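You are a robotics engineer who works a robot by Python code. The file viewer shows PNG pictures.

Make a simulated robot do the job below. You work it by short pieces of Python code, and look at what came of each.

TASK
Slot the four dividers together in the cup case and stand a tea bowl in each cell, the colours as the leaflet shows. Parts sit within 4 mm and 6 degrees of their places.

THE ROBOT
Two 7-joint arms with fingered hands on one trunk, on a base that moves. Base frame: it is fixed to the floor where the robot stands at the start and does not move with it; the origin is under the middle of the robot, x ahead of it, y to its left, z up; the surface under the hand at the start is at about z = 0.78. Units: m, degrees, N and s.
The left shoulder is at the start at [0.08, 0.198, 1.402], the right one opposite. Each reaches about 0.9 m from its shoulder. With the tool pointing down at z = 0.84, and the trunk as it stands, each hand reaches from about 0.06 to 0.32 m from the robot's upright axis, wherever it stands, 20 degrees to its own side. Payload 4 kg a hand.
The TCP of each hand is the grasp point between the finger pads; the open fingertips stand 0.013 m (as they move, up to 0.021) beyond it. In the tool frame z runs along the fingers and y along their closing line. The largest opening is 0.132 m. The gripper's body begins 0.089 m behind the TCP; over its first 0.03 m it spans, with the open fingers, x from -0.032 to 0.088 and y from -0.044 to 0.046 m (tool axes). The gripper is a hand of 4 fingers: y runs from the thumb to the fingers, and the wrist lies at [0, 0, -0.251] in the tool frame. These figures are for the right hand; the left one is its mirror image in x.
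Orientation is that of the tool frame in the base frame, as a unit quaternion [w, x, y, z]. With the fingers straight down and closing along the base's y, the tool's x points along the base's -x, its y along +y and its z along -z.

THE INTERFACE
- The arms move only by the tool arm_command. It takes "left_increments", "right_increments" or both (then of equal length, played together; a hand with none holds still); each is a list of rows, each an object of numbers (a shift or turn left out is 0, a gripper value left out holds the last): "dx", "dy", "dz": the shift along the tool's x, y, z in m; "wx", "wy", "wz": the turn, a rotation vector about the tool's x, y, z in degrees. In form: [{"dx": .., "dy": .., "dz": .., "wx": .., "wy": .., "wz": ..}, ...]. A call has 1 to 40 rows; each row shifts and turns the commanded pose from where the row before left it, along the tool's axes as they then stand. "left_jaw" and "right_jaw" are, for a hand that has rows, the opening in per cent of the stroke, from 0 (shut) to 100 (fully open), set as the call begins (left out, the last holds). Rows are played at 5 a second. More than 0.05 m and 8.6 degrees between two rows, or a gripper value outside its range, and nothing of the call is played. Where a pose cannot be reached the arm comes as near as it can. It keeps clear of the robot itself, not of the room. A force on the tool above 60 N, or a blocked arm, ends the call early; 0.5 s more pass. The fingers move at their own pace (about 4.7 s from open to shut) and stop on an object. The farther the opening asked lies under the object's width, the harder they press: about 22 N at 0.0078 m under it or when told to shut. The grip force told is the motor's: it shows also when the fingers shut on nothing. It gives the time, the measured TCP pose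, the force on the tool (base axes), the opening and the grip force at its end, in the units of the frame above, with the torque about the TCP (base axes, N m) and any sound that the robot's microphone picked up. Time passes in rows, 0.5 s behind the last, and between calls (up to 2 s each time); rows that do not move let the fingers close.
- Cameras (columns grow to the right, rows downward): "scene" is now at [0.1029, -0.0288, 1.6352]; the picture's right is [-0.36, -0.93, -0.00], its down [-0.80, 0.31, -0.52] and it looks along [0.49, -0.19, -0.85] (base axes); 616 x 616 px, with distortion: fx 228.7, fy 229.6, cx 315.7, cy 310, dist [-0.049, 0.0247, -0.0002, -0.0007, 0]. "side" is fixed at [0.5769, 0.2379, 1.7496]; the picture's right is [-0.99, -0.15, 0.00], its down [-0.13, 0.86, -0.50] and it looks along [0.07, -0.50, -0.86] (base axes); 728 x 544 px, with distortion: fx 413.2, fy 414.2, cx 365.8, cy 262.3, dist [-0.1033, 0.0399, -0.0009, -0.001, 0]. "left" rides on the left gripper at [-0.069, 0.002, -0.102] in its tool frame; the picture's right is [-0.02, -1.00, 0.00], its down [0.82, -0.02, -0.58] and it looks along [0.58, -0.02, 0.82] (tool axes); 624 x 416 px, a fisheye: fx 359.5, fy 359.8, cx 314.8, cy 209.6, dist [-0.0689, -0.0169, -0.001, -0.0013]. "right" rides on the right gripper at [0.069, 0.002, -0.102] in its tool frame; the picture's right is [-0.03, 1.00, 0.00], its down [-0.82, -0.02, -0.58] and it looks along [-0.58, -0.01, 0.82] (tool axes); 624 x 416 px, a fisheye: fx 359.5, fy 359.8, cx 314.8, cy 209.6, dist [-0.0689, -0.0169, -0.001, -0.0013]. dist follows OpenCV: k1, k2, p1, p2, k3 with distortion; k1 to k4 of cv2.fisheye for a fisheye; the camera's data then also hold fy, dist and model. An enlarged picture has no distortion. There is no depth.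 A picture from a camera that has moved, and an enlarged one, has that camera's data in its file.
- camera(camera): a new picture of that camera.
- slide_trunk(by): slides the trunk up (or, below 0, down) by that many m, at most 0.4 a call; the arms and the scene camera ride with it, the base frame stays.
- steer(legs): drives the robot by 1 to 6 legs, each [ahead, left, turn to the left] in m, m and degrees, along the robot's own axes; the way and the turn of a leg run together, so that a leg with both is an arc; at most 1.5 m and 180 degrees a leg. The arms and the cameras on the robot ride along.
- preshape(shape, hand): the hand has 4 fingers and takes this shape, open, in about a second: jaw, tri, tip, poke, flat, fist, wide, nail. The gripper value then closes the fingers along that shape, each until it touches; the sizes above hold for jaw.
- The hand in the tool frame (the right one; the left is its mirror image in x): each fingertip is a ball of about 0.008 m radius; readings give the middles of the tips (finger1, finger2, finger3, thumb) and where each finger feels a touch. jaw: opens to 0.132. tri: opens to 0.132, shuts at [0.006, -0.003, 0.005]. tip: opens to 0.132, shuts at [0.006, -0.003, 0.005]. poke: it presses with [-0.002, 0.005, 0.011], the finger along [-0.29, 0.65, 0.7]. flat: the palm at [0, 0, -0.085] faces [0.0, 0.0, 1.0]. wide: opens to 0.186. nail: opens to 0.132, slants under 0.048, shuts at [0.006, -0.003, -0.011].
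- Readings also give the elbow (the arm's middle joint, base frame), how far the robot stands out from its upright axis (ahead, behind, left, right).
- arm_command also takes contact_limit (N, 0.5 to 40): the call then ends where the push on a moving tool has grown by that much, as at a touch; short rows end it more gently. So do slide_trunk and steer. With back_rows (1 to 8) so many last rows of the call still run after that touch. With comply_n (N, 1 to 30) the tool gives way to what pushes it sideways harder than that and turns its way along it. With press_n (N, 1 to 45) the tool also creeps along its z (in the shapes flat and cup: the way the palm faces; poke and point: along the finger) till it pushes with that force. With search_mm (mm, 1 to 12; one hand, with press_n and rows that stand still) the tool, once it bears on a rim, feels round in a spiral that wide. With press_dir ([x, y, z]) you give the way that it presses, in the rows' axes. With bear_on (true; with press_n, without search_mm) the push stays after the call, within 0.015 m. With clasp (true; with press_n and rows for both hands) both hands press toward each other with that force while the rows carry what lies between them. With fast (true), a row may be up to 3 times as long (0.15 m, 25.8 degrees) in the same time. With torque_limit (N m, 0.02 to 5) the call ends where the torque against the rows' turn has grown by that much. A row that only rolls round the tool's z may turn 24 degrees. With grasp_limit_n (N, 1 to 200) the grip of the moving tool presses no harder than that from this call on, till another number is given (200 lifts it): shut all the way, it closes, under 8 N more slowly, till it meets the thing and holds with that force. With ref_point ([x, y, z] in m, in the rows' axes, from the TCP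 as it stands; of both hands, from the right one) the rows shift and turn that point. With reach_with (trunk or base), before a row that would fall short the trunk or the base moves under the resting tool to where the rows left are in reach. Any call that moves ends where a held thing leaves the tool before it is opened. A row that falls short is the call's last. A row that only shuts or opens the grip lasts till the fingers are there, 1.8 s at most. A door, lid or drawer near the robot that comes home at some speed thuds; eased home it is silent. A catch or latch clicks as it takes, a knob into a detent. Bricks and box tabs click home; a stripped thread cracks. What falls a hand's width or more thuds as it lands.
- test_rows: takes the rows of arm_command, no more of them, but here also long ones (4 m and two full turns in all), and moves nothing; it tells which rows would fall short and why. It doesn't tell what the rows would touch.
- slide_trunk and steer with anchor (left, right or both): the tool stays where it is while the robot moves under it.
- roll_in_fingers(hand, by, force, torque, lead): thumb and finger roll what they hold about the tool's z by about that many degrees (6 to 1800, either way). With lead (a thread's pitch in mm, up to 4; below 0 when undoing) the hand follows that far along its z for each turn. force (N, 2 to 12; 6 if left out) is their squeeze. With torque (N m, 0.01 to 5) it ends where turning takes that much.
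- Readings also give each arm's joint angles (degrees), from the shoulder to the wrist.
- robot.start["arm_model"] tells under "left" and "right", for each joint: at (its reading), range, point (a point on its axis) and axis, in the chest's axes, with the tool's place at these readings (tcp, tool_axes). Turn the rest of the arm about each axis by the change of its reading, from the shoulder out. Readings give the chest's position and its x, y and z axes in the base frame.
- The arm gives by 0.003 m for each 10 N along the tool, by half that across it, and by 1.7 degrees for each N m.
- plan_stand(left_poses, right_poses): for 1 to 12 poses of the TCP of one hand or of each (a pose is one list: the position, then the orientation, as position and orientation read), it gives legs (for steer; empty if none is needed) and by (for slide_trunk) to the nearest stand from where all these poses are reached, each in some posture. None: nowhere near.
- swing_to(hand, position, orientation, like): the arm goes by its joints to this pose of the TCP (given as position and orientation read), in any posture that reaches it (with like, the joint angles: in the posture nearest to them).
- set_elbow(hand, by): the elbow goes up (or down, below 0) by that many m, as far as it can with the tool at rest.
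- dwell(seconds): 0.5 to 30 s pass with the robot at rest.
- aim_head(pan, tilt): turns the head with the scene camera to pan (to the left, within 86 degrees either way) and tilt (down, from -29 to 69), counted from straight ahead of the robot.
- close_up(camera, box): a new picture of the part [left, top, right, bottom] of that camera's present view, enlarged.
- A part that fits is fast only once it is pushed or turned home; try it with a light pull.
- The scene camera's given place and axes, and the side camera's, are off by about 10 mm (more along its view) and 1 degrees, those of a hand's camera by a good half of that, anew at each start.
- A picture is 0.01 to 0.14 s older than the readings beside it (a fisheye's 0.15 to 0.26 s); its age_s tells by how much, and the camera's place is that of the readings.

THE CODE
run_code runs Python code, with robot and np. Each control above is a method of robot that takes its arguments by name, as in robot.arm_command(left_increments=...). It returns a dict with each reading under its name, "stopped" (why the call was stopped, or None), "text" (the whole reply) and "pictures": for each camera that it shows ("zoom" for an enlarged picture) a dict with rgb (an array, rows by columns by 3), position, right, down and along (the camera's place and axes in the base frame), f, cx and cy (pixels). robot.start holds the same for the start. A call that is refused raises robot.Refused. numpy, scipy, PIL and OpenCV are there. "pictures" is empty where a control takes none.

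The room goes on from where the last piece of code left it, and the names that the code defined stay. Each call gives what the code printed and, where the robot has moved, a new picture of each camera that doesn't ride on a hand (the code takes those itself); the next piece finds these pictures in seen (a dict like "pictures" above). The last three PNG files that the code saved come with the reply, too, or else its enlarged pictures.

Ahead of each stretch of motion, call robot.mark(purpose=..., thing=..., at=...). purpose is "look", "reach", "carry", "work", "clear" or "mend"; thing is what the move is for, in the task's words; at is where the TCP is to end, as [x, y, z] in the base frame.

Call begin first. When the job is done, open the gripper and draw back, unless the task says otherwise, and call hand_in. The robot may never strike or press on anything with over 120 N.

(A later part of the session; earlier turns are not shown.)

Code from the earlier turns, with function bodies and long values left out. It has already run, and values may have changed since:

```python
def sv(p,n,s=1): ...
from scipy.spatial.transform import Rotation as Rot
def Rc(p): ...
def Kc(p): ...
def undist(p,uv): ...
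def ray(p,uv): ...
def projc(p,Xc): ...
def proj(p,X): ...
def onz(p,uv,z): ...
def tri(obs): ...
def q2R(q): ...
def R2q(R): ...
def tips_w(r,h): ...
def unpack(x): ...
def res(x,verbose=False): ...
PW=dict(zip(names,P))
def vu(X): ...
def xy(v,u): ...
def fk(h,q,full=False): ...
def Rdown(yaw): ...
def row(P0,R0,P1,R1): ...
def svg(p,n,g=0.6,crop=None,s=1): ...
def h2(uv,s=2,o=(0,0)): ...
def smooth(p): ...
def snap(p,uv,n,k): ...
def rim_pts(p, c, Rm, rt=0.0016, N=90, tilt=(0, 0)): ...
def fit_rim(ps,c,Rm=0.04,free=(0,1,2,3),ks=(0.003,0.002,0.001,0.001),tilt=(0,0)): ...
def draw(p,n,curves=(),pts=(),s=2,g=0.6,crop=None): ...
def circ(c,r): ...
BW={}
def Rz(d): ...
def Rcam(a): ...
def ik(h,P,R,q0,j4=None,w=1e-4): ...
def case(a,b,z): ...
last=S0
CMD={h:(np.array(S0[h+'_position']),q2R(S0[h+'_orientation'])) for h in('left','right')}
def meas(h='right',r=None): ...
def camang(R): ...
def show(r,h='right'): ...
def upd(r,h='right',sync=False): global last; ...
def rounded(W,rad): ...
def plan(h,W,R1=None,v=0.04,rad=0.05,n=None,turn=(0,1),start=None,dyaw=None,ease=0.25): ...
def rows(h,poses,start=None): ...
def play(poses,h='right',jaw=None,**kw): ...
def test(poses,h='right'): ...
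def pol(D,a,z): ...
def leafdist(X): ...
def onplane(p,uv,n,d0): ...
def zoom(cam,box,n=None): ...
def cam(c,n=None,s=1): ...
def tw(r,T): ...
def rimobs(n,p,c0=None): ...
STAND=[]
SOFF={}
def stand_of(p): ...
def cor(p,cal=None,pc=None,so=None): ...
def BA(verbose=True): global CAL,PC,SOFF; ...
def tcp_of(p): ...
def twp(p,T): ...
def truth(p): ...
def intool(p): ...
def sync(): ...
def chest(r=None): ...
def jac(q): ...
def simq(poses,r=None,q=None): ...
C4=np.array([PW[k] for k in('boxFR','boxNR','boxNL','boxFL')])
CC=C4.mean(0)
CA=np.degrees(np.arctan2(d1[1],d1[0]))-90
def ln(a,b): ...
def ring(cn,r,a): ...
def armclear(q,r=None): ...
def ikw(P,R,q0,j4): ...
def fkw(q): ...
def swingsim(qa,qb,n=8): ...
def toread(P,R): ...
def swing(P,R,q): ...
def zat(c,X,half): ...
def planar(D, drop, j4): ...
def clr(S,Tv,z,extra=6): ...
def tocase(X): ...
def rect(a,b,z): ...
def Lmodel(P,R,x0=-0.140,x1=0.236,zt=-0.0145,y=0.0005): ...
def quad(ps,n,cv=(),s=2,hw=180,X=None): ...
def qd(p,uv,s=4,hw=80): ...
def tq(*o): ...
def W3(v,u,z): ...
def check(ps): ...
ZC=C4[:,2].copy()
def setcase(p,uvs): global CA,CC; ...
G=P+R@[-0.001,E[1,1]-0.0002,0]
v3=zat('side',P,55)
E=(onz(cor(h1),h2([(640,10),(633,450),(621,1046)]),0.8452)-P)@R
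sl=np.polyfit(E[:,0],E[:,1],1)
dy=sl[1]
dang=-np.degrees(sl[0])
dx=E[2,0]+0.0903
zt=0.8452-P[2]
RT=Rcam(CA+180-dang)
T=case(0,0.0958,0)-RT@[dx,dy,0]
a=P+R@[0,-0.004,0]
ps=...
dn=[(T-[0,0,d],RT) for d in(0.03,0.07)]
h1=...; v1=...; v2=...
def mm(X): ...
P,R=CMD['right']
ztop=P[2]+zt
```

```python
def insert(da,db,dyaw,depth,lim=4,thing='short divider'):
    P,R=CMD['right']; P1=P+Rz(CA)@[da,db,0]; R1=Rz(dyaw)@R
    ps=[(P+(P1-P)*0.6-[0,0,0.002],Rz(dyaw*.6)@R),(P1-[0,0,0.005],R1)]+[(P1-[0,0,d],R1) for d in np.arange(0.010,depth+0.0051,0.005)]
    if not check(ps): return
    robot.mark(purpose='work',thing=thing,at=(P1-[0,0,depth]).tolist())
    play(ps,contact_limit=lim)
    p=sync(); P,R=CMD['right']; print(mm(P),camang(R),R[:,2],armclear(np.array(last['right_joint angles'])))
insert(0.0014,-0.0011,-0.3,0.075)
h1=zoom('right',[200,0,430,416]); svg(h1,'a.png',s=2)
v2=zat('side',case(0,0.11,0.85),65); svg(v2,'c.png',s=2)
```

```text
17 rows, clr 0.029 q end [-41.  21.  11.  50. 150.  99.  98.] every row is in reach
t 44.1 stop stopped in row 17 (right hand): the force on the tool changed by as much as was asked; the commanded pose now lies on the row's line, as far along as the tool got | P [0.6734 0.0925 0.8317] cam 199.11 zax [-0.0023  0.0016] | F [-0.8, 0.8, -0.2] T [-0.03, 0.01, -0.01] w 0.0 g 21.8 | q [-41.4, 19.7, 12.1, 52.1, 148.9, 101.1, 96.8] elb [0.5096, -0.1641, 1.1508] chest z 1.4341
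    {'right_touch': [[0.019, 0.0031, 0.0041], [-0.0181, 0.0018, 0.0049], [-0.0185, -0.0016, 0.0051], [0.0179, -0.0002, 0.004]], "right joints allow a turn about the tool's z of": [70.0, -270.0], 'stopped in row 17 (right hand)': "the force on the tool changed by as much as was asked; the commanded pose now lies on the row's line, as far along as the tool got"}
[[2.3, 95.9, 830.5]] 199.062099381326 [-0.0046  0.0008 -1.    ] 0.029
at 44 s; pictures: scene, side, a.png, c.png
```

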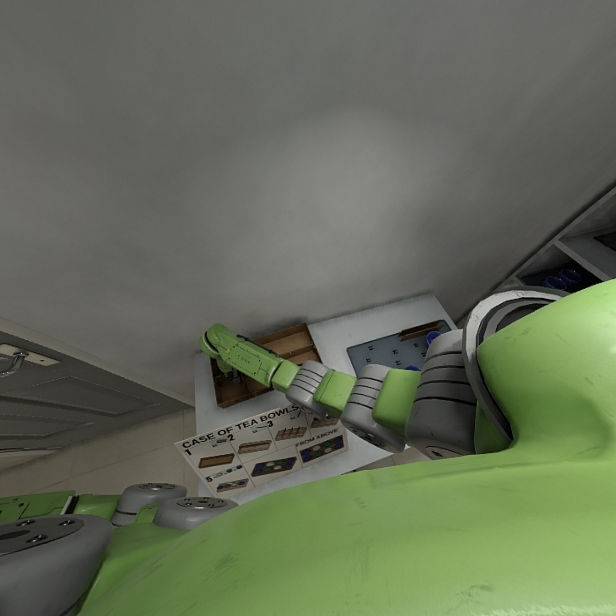

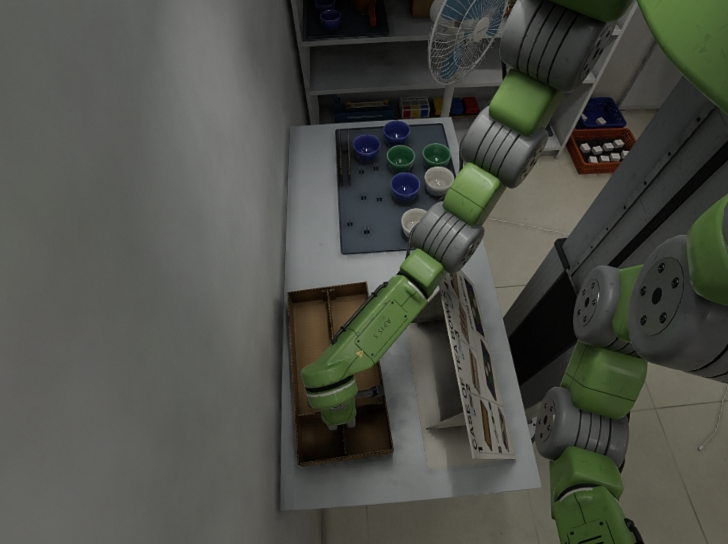

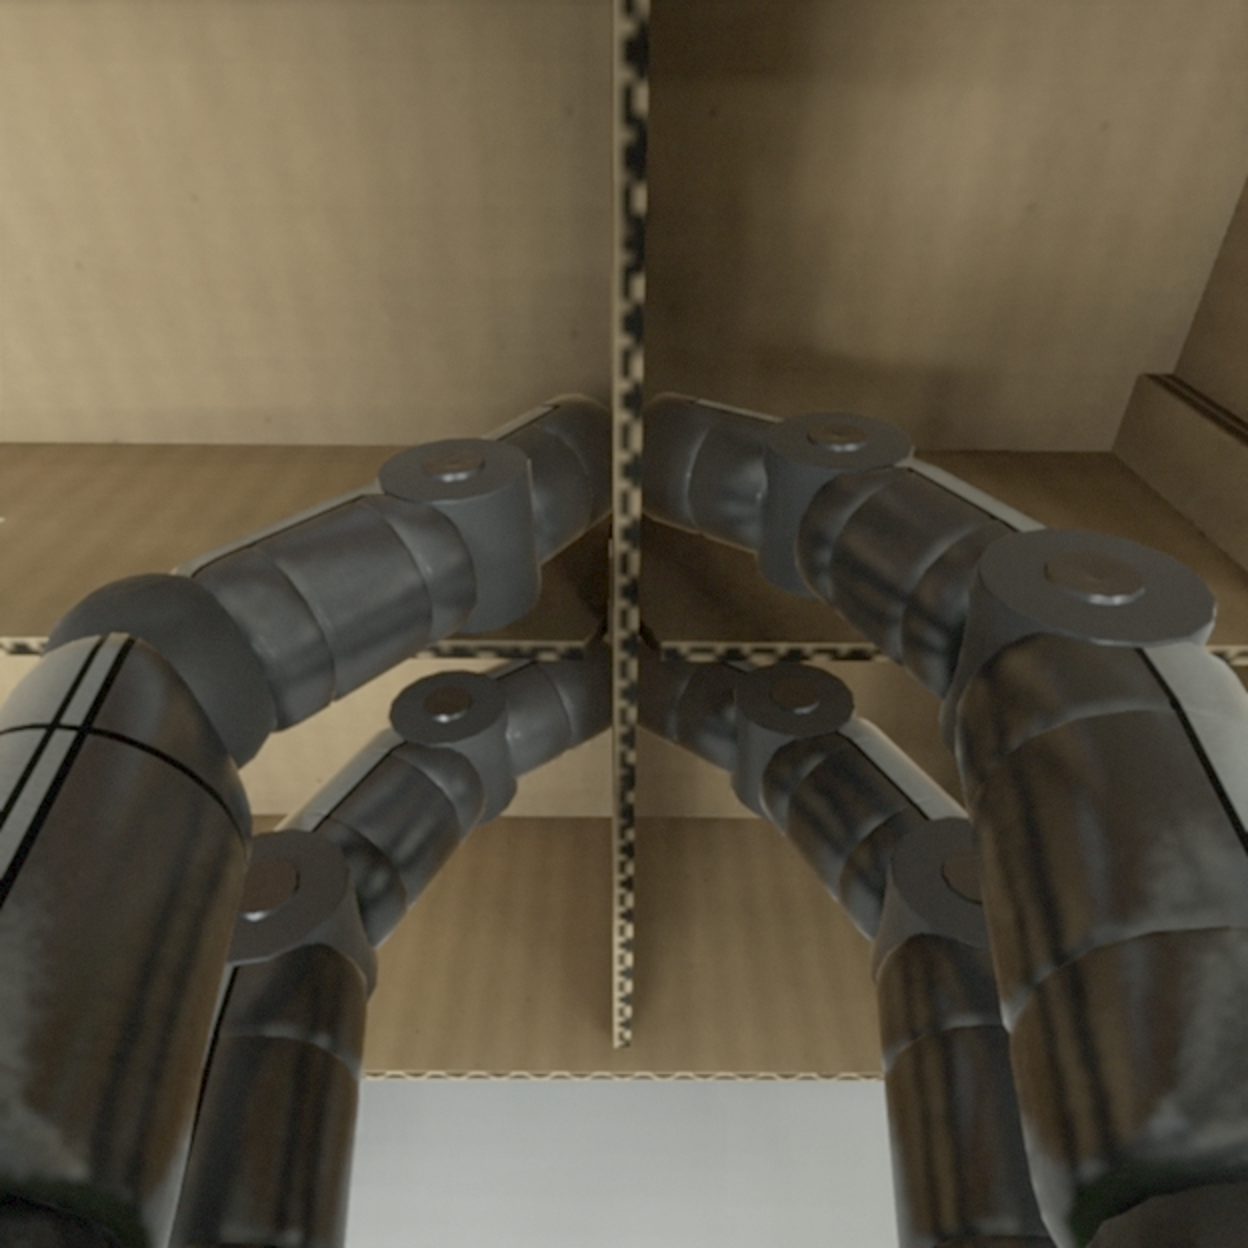

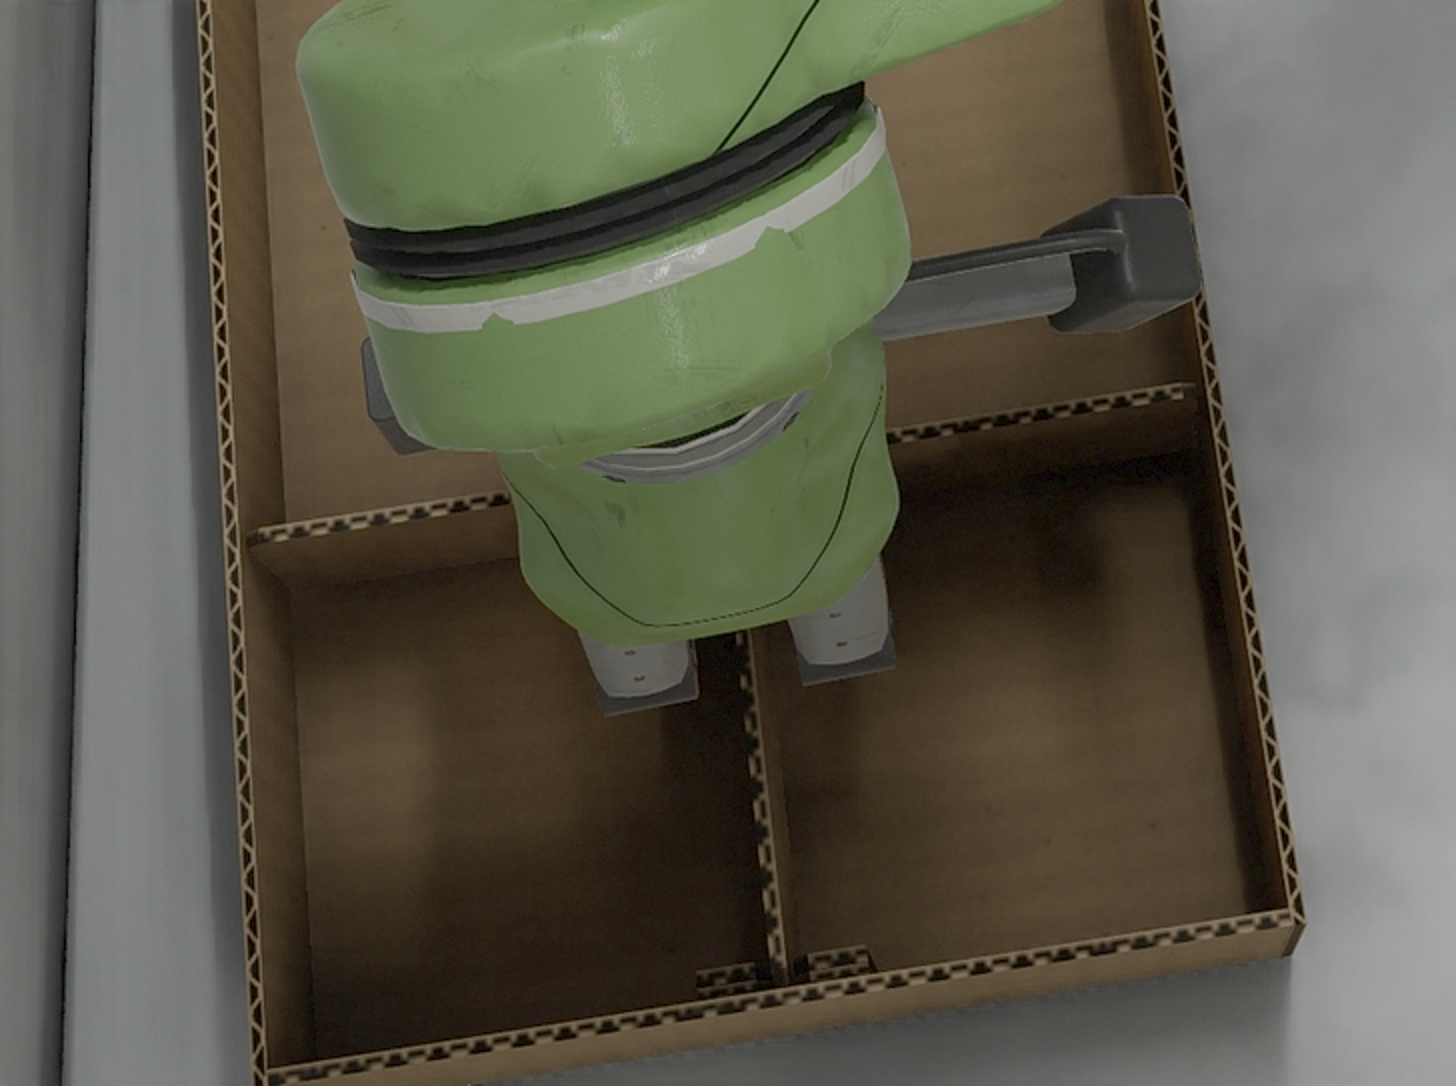

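```python
print(mm(onz(cor(v2),h2([(262,535),(1183,390)]),0.8425)))
P,R=CMD['right']
robot.mark(purpose='clear',thing='short divider',at=np.r_[P[:2],0.92].tolist())
play([(P,R)]*2,jaw=0.016)
ps=plan('right',[np.r_[P[:2],0.93],case(0,0.04,0.93)],Rcam(192),v=0.04,rad=0.04)
if check(ps):
    play(ps)
    Am=(PW['Ant']+PW['Aft'])/2
    robot.mark(purpose='reach',thing='short divider',at=Am.tolist())
    r=robot.preshape(shape='flat',hand='right'); upd(r); print(r['right_fingertips'])
    h1=cam('right'); svg(h1,'a.png',s=1.5)
    ps=plan('right',[W3(0.665,-0.45,0.93)],Rcam(146),v=0.045)
    if check(ps):
        r=play(ps,jaw=0.02); print(r['right_fingertips'])
        h1=cam('right'); svg(h1,'b.png',s=1.5)
        v3=zat('side',CMD['right'][0]+[0,0,.04],55); svg(v3,'c.png',s=1.5)
```

```text
[[90.5, 97.1, 842.5], [-90.7, 95.4, 842.5]]
t 46.0 stop None | P [0.6711 0.091  0.8312] cam 199.11 zax [-0.0023  0.0016] | F [-0.2, 0.0, -0.3] T [-0.01, 0.02, 0.0] w 0.0168 g 0.1 | q [-41.4, 19.7, 12.1, 52.2, 148.9, 101.0, 96.8] elb [0.5096, -0.1641, 1.1508] chest z 1.4338
    {'left_mean force': [0.01, -0.19, -0.04], 'right_mean force': [0.17, 0.13, -0.02], "right joints allow a turn about the tool's z of": [70.0, -270.0]}
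5 rows, clr 0.033 q end [-36.   4.  30.  68. 134. 129.  83.] every row is in reach
t 47.5 stop None | P [0.6827 0.035  0.9307] cam 191.82 zax [-0.0008  0.008 ] | F [1.2, -0.1, 0.9] T [0.0, 0.02, -0.02] w 0.0168 g 0.1 | q [-35.9, 2.9, 30.8, 70.1, 133.5, 129.9, 83.1] elb [0.4931, -0.2055, 1.1452] chest z 1.4328
    {"right joints allow a turn about the tool's z of": [90.0, -260.0]}
t 48.4 stop None | P [0.6838 0.0364 0.9302] cam 191.82 zax [-0.0026  0.0058] | F [0.4, 1.0, 0.4] T [-0.04, -0.04, -0.01] w 0.0 g 0.0 | q [-36.0, 3.0, 30.8, 69.9, 133.4, 130.0, 83.1] elb [0.4931, -0.2055, 1.1452] chest z 1.4334
[[0.018, 0.032, 0.0164], [-0.0181, 0.0103, 0.0137], [-0.0177, -0.0108, 0.0141], [0.019, 0.0224, 0.0021]]
10 rows, clr 0.025 q end [ 14. -20.  39.  88. 129. 136.  75.] every row is in reach
t 51.0 stop None | P [ 0.7454 -0.2998  0.9278] cam 146.03 zax [-0.0007  0.0044] | F [0.9, 0.2, 0.4] T [-0.03, 0.02, 0.06] w 0.0 g 0.1 | q [14.3, -19.4, 37.2, 89.0, 129.0, 136.2, 74.3] elb [0.4443, -0.3095, 1.1249] chest z 1.4322
    {"right joints allow a turn about the tool's z of": [100.0, -260.0]}
[[0.0182, 0.0309, 0.016], [-0.0177, 0.0091, 0.0144], [-0.0184, -0.0092, 0.0142], [0.0187, 0.0225, -0.0024]]
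at 51 s; pictures: scene, side, a.png, b.png, c.png
```

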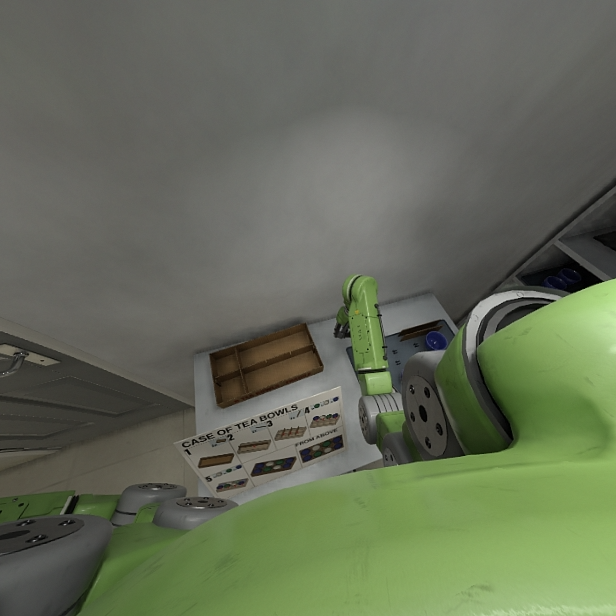

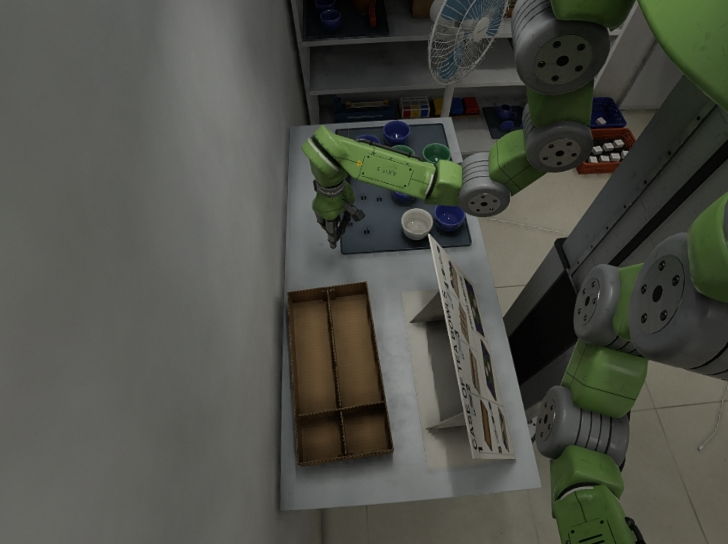

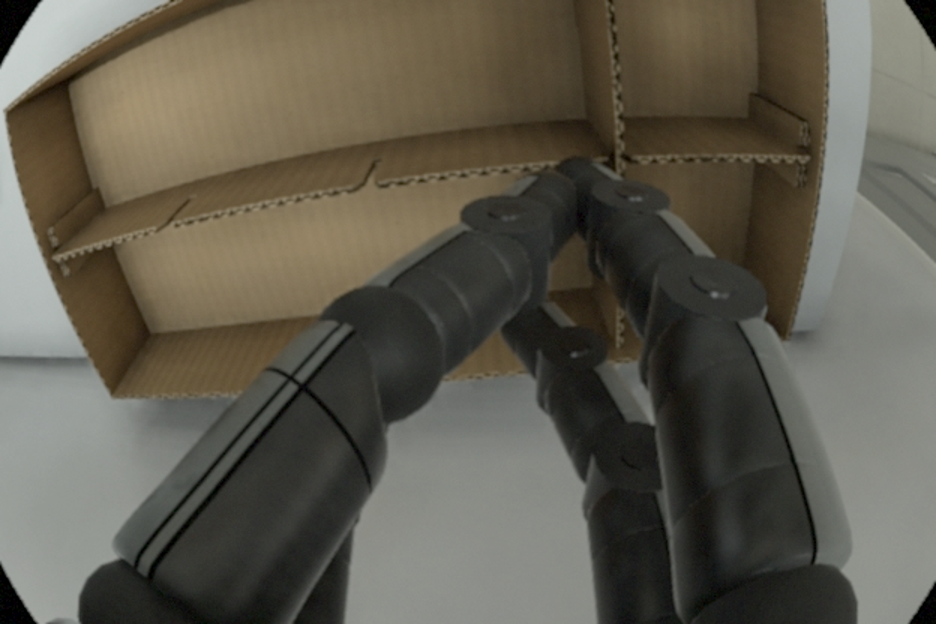

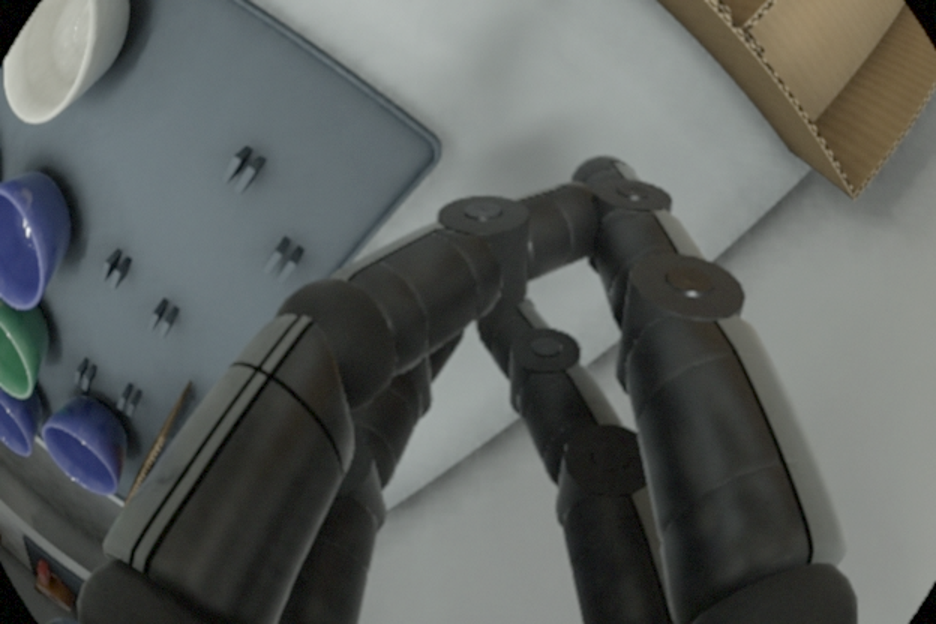

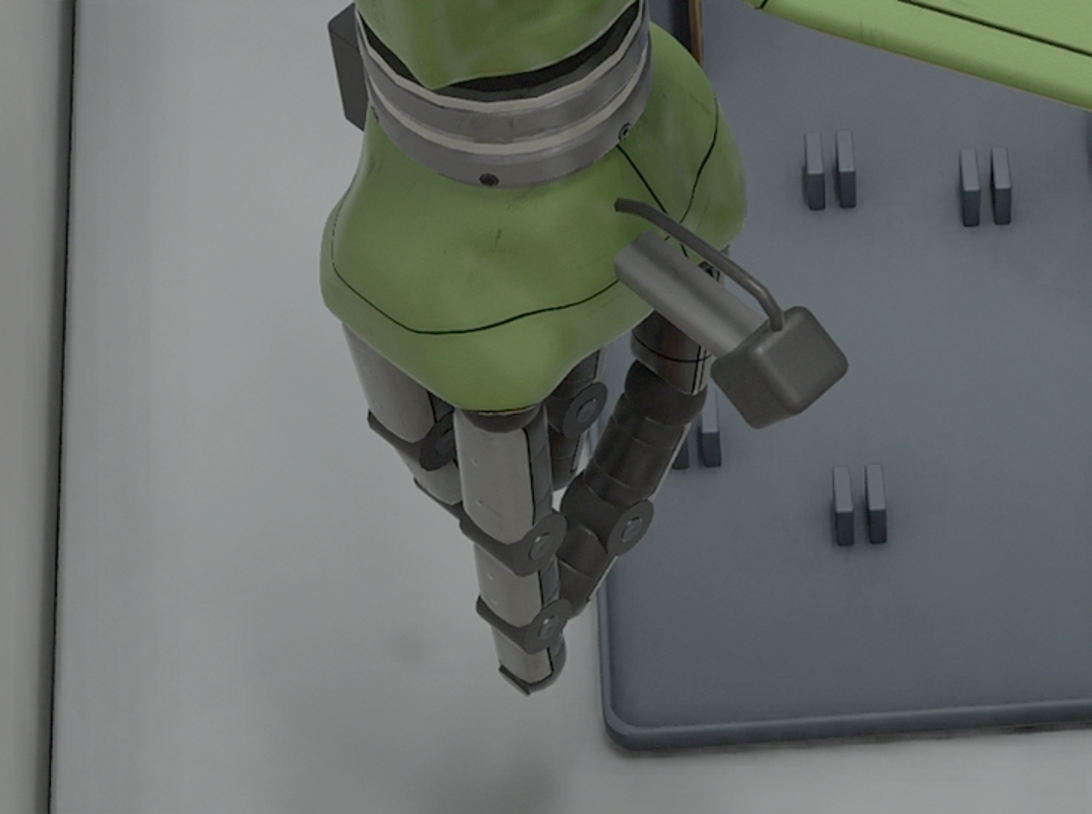

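```python
r=robot.preshape(shape='tip',hand='right'); upd(r); print(r['right_fingertips'])
p=sync(); svg(p,'a.png',s=1.5)
Ad=PW['Ant']-PW['Aft']; Aang=np.degrees(np.arctan2(Ad[1],Ad[0])); print(Am,Aang)
ps=plan('right',[np.r_[Am[:2],0.925],np.r_[Am[:2],0.878]],Rcam(Aang),v=0.026,rad=0.08)
if check(ps):
    r=play(ps,jaw=0.013); print(r['right_fingertips'])
    p=sync(); svg(p,'b.png',s=2)
    v3=zat('side',CMD['right'][0]+[0,0,.02],50); svg(v3,'c.png',s=2)
```

```text
t 51.9 stop None | P [ 0.7455 -0.2998  0.9278] cam 146.06 zax [-0.0007  0.0044] | F [0.1, -0.4, -0.4] T [0.02, -0.03, -0.03] w 0.132 g 0.1 | q [14.2, -19.4, 37.2, 89.0, 129.0, 136.2, 74.3] elb [0.4443, -0.3095, 1.1249] chest z 1.4322
[[0.0185, 0.0724, 0.0079], [-0.0178, 0.0717, 0.0071], [-0.018, -0.0714, 0.007], [0.019, -0.0745, 0.0067]]
[ 0.8062 -0.634   0.8449] 102.14288101058314
18 rows, clr 0.055 q end [ 55.  26.  12.  50. 146. 108.  94.] every row is in reach
t 56.6 stop None | P [ 0.8047 -0.6336  0.8774] cam 102.02 zax [-0.0006  0.0056] | F [-0.4, 0.0, -0.2] T [0.01, 0.02, 0.0] w 0.013 g 0.2 | q [55.4, 25.0, 12.5, 51.9, 145.4, 108.8, 93.5] elb [0.5672, -0.4393, 1.172] chest z 1.4326
    {"right joints allow a turn about the tool's z of": [80.0, -270.0]}
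[[0.018, 0.0133, 0.0051], [-0.0176, 0.0138, 0.0052], [-0.018, -0.014, 0.0049], [0.0191, -0.0142, 0.0053]]
at 57 s; pictures: scene, side, a.png, b.png, c.png
```

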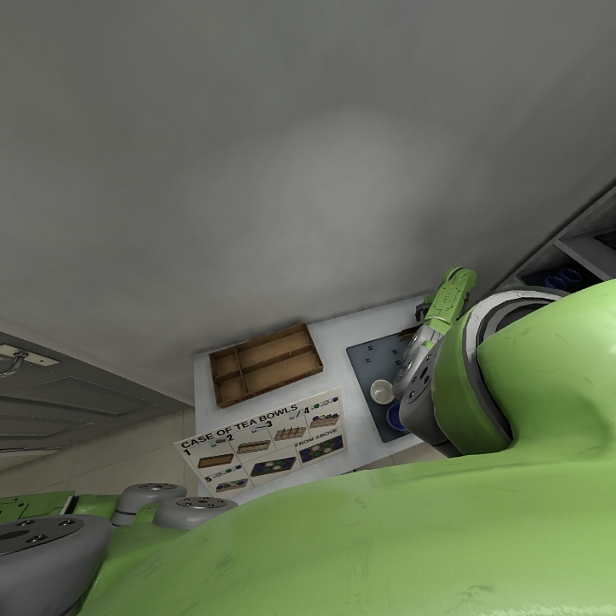

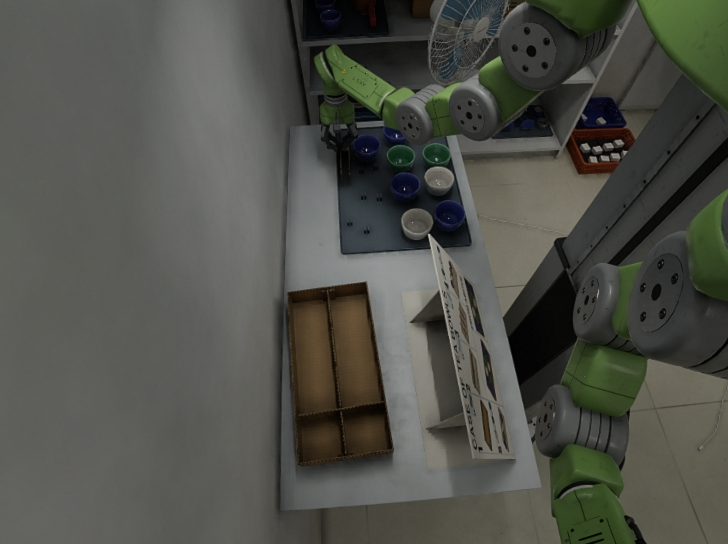

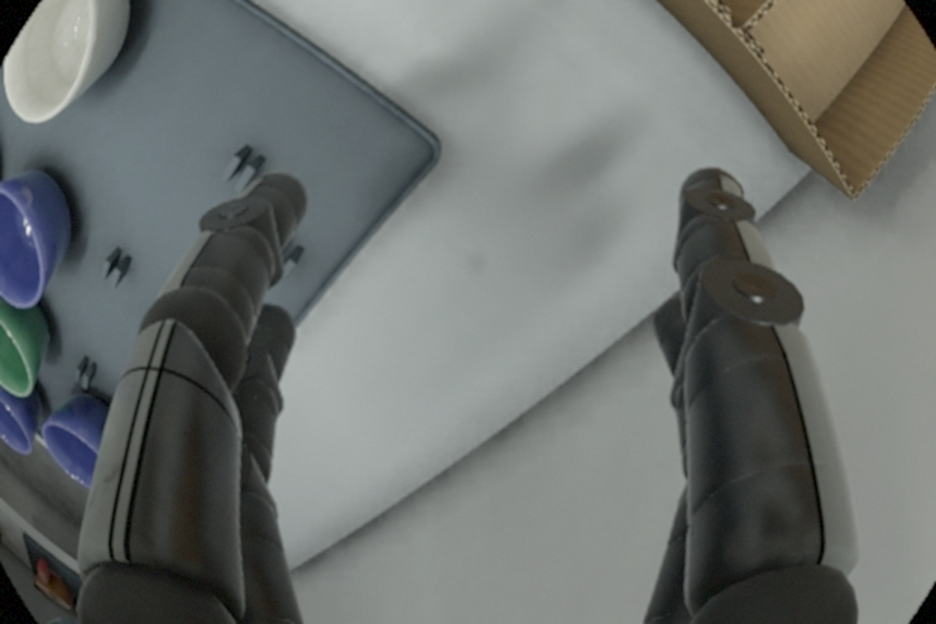

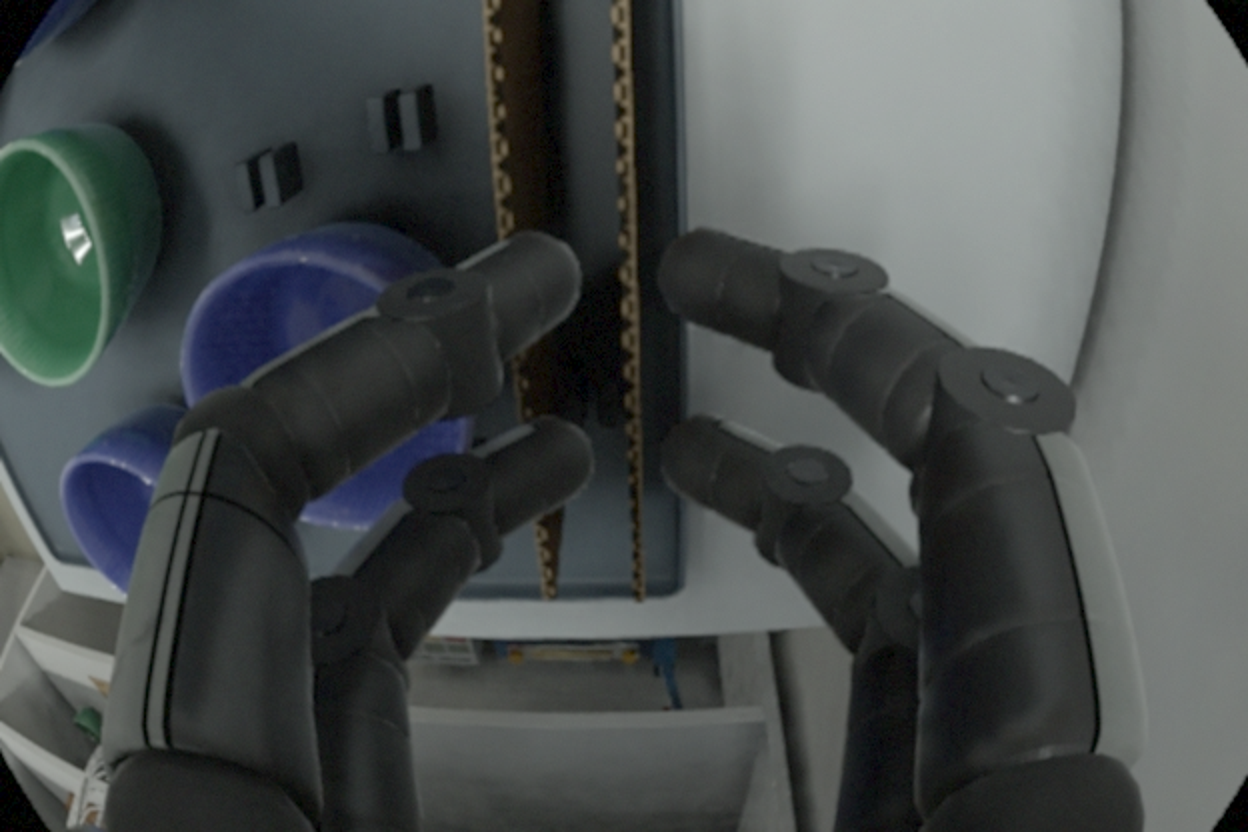

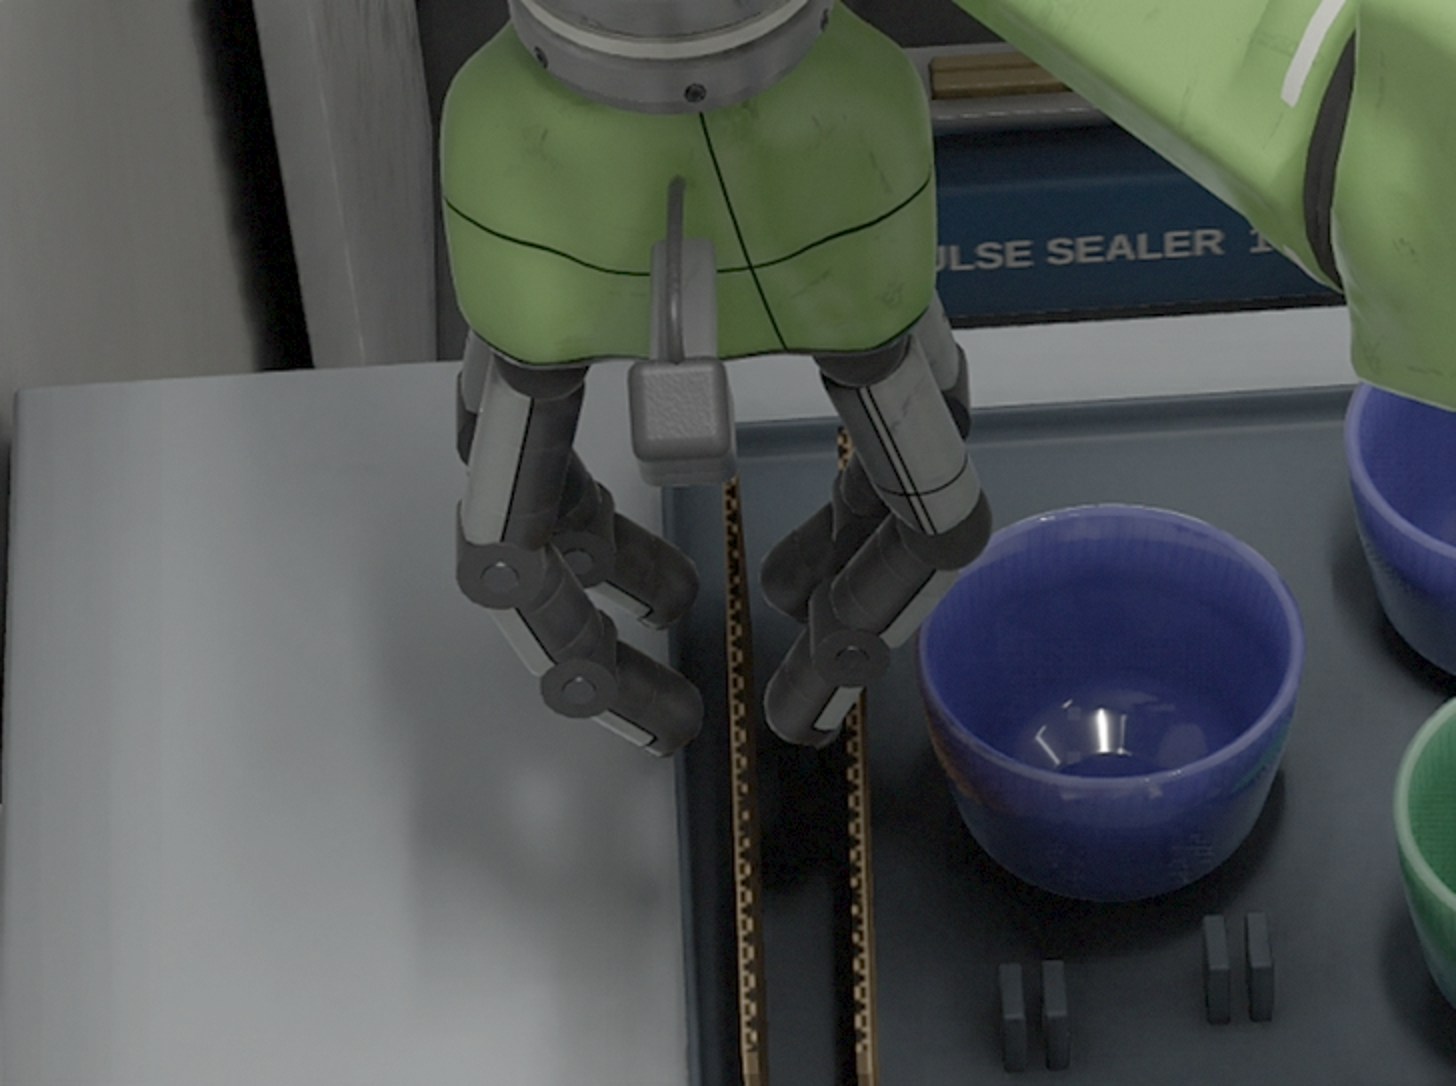

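```python
def step(dv,du,anchor=None):
    hd=last['robot x, y, heading'][2]; d=Rz(-hd)@np.r_[xy(dv,du),0]
    prev=SOFF[len(STAND)]; STAND.append(last['clock']+0.01); SOFF[len(STAND)]=prev.copy()
    r=robot.steer(legs=[[float(d[0]),float(d[1]),0.0]],**({'anchor':anchor} if anchor else {})); upd(r); print(r['robot x, y, heading'],r['chest position']); return r
robot.mark(purpose='reach',thing='short divider',at=Am.tolist())
step(0,-0.13,'right')
p=sync(); P,R=CMD['right']; print(P,camang(R),R[:,2])
h1=zoom('right',[200,0,430,416]); svg(h1,'a.png',s=2)
h3=zoom('right',[0,30,260,300])
v3=zat('side',P+[0,0,.0],50); svg(v3,'c.png',s=2)
for n in('Bl3','G1'): print(n,fit_rim([h3],BW[n],0.0402,free=(0,1,2),ks=(0.005,0.003,0.001,0.001))[0][:3]-BW[n])
```

```text
t 59.9 stop None | P [ 0.8047 -0.6364  0.8774] cam 102.02 zax [-0.0003  0.0028] | F [-0.6, 0.5, 0.0] T [0.01, 0.03, 0.03] w 0.013 g 0.0 | q [44.2, 1.5, 22.0, 74.2, 138.9, 120.8, 98.3] elb [0.5344, -0.4889, 1.1276] chest z 1.4345
[0.3135, -0.2737, 15.6] [0.314, -0.2722, 1.4345]
[ 0.804  -0.6346  0.8769] 101.92200236312428 [-0.002   0.0051 -1.    ]
Bl3 [-0.0011 -0.0025 -0.002 ]
G1 [-0.0016 -0.0014 -0.0019]
at 60 s; pictures: scene, side, a.png, c.png
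```

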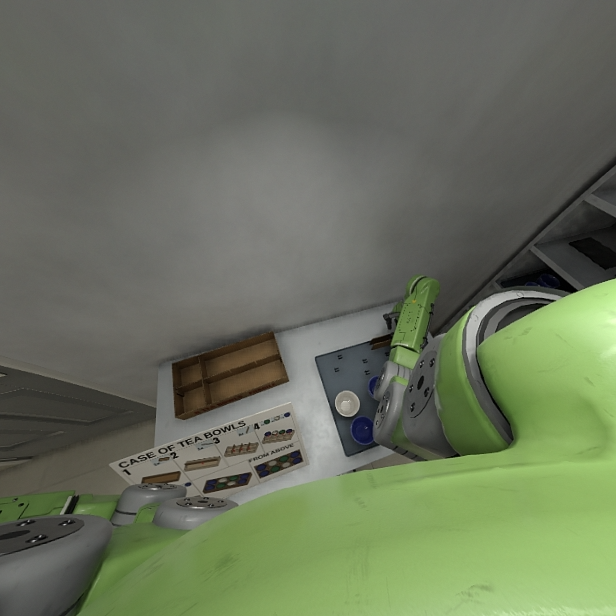

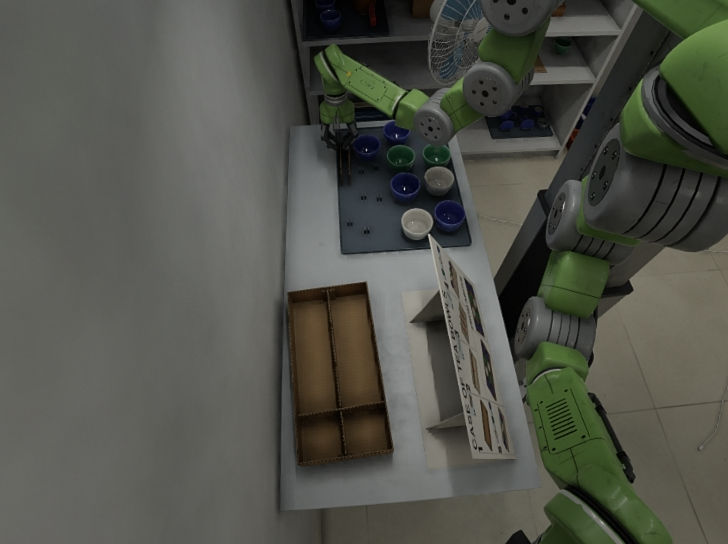

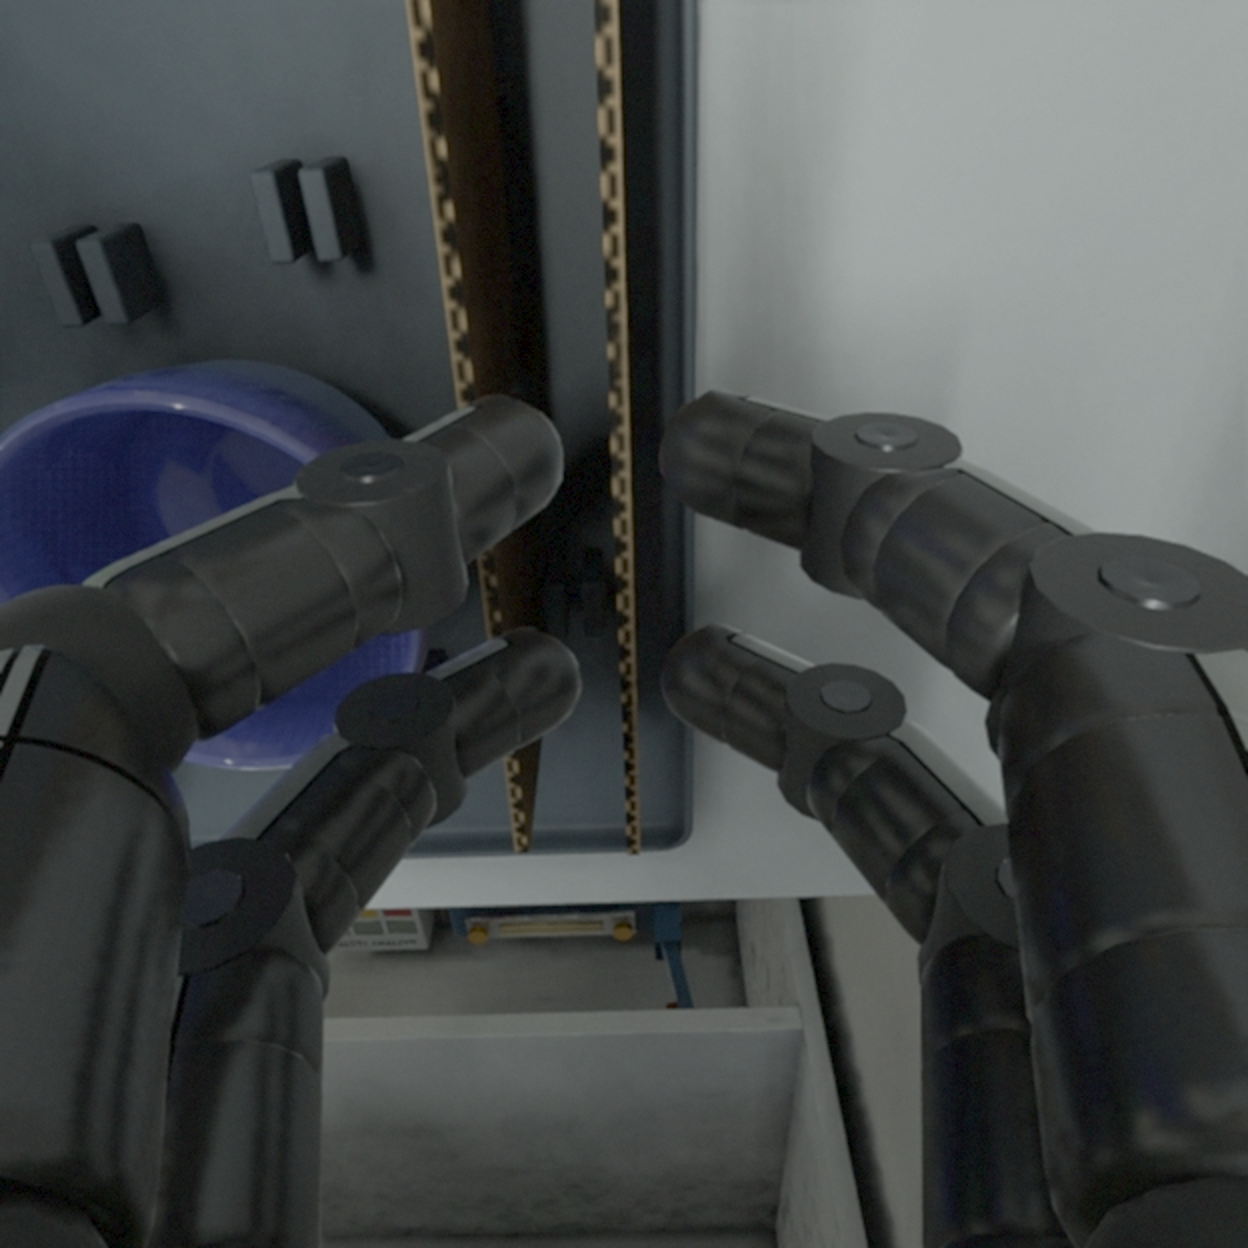

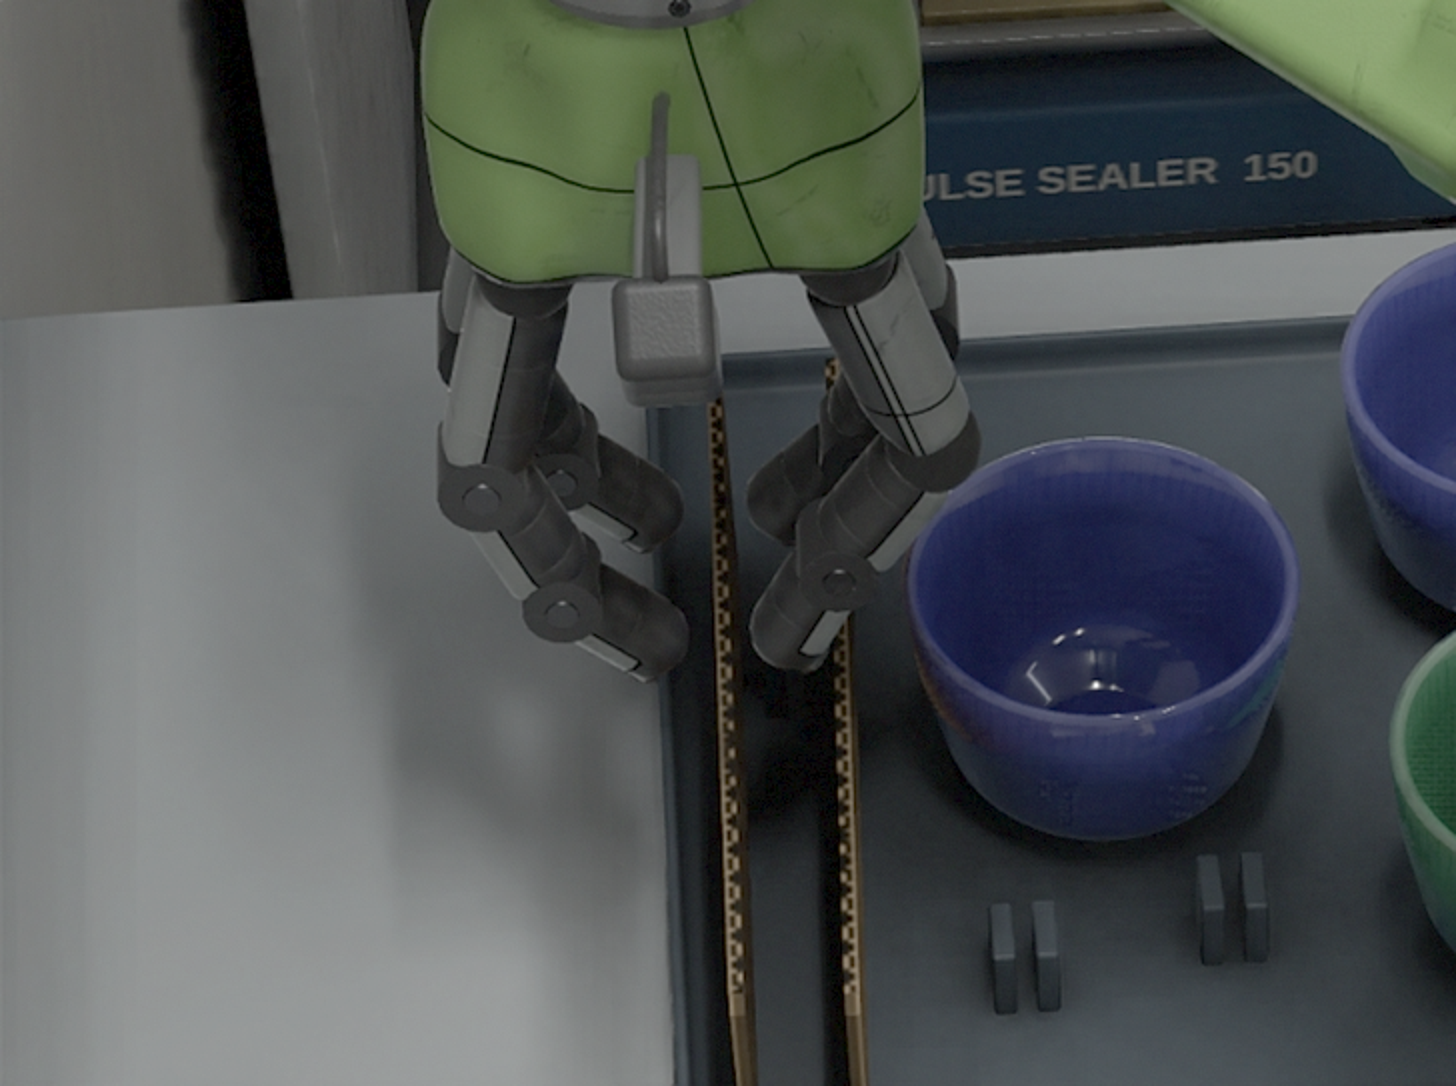

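```python
P,R=CMD['right']
for z in (0.8452,0.8432):
    print('A',((onz(cor(h1),h2([(607,10),(621,450),(634,852)]),z)-P)@R*1000).round(1).tolist(),'B',((onz(cor(h1),h2([(419,10),(461,350),(521,851)]),z)-P)@R*1000).round(1).tolist())
print('model far ends',((PW['Aft']-P)@R*1000).round(1),((PW['Bft']-P)@R*1000).round(1))
T2=np.array([[0.018,0.0143,0.005],[-0.018,0.0143,0.005],[-0.018,-0.0143,0.005],[0.018,-0.0143,0.005]])
print((proj(cor(v3),P+T2@R.T)*2+.5).round(0).tolist(),'seen',[(650,634),(644,507),(787,500),(790,628)],'px/mm',v3['f']*2/1250)
```

```text
A [[65.1, 0.5, 32.1], [7.5, 0.7, 31.8], [-88.3, 1.1, 31.3]] B [[65.6, -22.6, 32.1], [24.1, -22.9, 31.9], [-87.4, -24.1, 31.3]]
A [[65.1, 0.5, 34.1], [6.6, 0.7, 33.8], [-90.7, 1.1, 33.2]] B [[65.6, -22.9, 34.1], [23.5, -23.3, 33.9], [-89.7, -24.5, 33.3]]
model far ends [-88.7   2.7  30.8] [-87.9 -22.8  31.6]
[[659.0, 635.0], [656.0, 508.0], [795.0, 501.0], [800.0, 628.0]] seen [(650, 634), (644, 507), (787, 500), (790, 628)] px/mm 4.7168
at 60 s; pictures: none, as the robot has not moved
```

```python
P,R=CMD['right']; A0=P+R@[0.0015,0.0007,0.032]; RA=Rcam(camang(R)+0.2); RAt=RA@Rot.from_euler('x',10,degrees=True).as_matrix()
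def Qpose(y,d): return A0+RA@[0,y,d]-RAt@[0,-0.0004,0.005]
G=Qpose(0.004,0.0)
ps=plan('right',[G+[0,0,0.014],G],RAt,v=0.008,rad=0.008,turn=(0,0.55)); print(len(ps))
play(ps)
p=sync(); P,R=CMD['right']; print((RA.T@(P-G)*1000).round(1),np.degrees(Rot.from_matrix(RA.T@R).as_rotvec()))
h1=zoom('right',[230,60,400,290]); svg(h1,'a.png',s=2)
v3=zat('side',P+[0,0,.0],40); svg(v3,'c.png',s=2)
```

```text
5
t 61.8 stop None | P [ 0.8107 -0.6349  0.8513] cam 102.3 zax [-0.1663 -0.0349] | F [-0.8, -0.4, 0.2] T [0.01, 0.03, -0.02] w 0.013 g 0.2 | q [40.1, 11.0, 17.3, 61.7, 132.9, 120.8, 101.7] elb [0.5743, -0.503, 1.1361] chest z 1.4345
    {"right joints allow a turn about the tool's z of": [70.0, -280.0]}
[-2.   0.9 -2.5] [ 9.7259  0.1378 -0.0556]
at 62 s; pictures: scene, side, a.png, c.png
```

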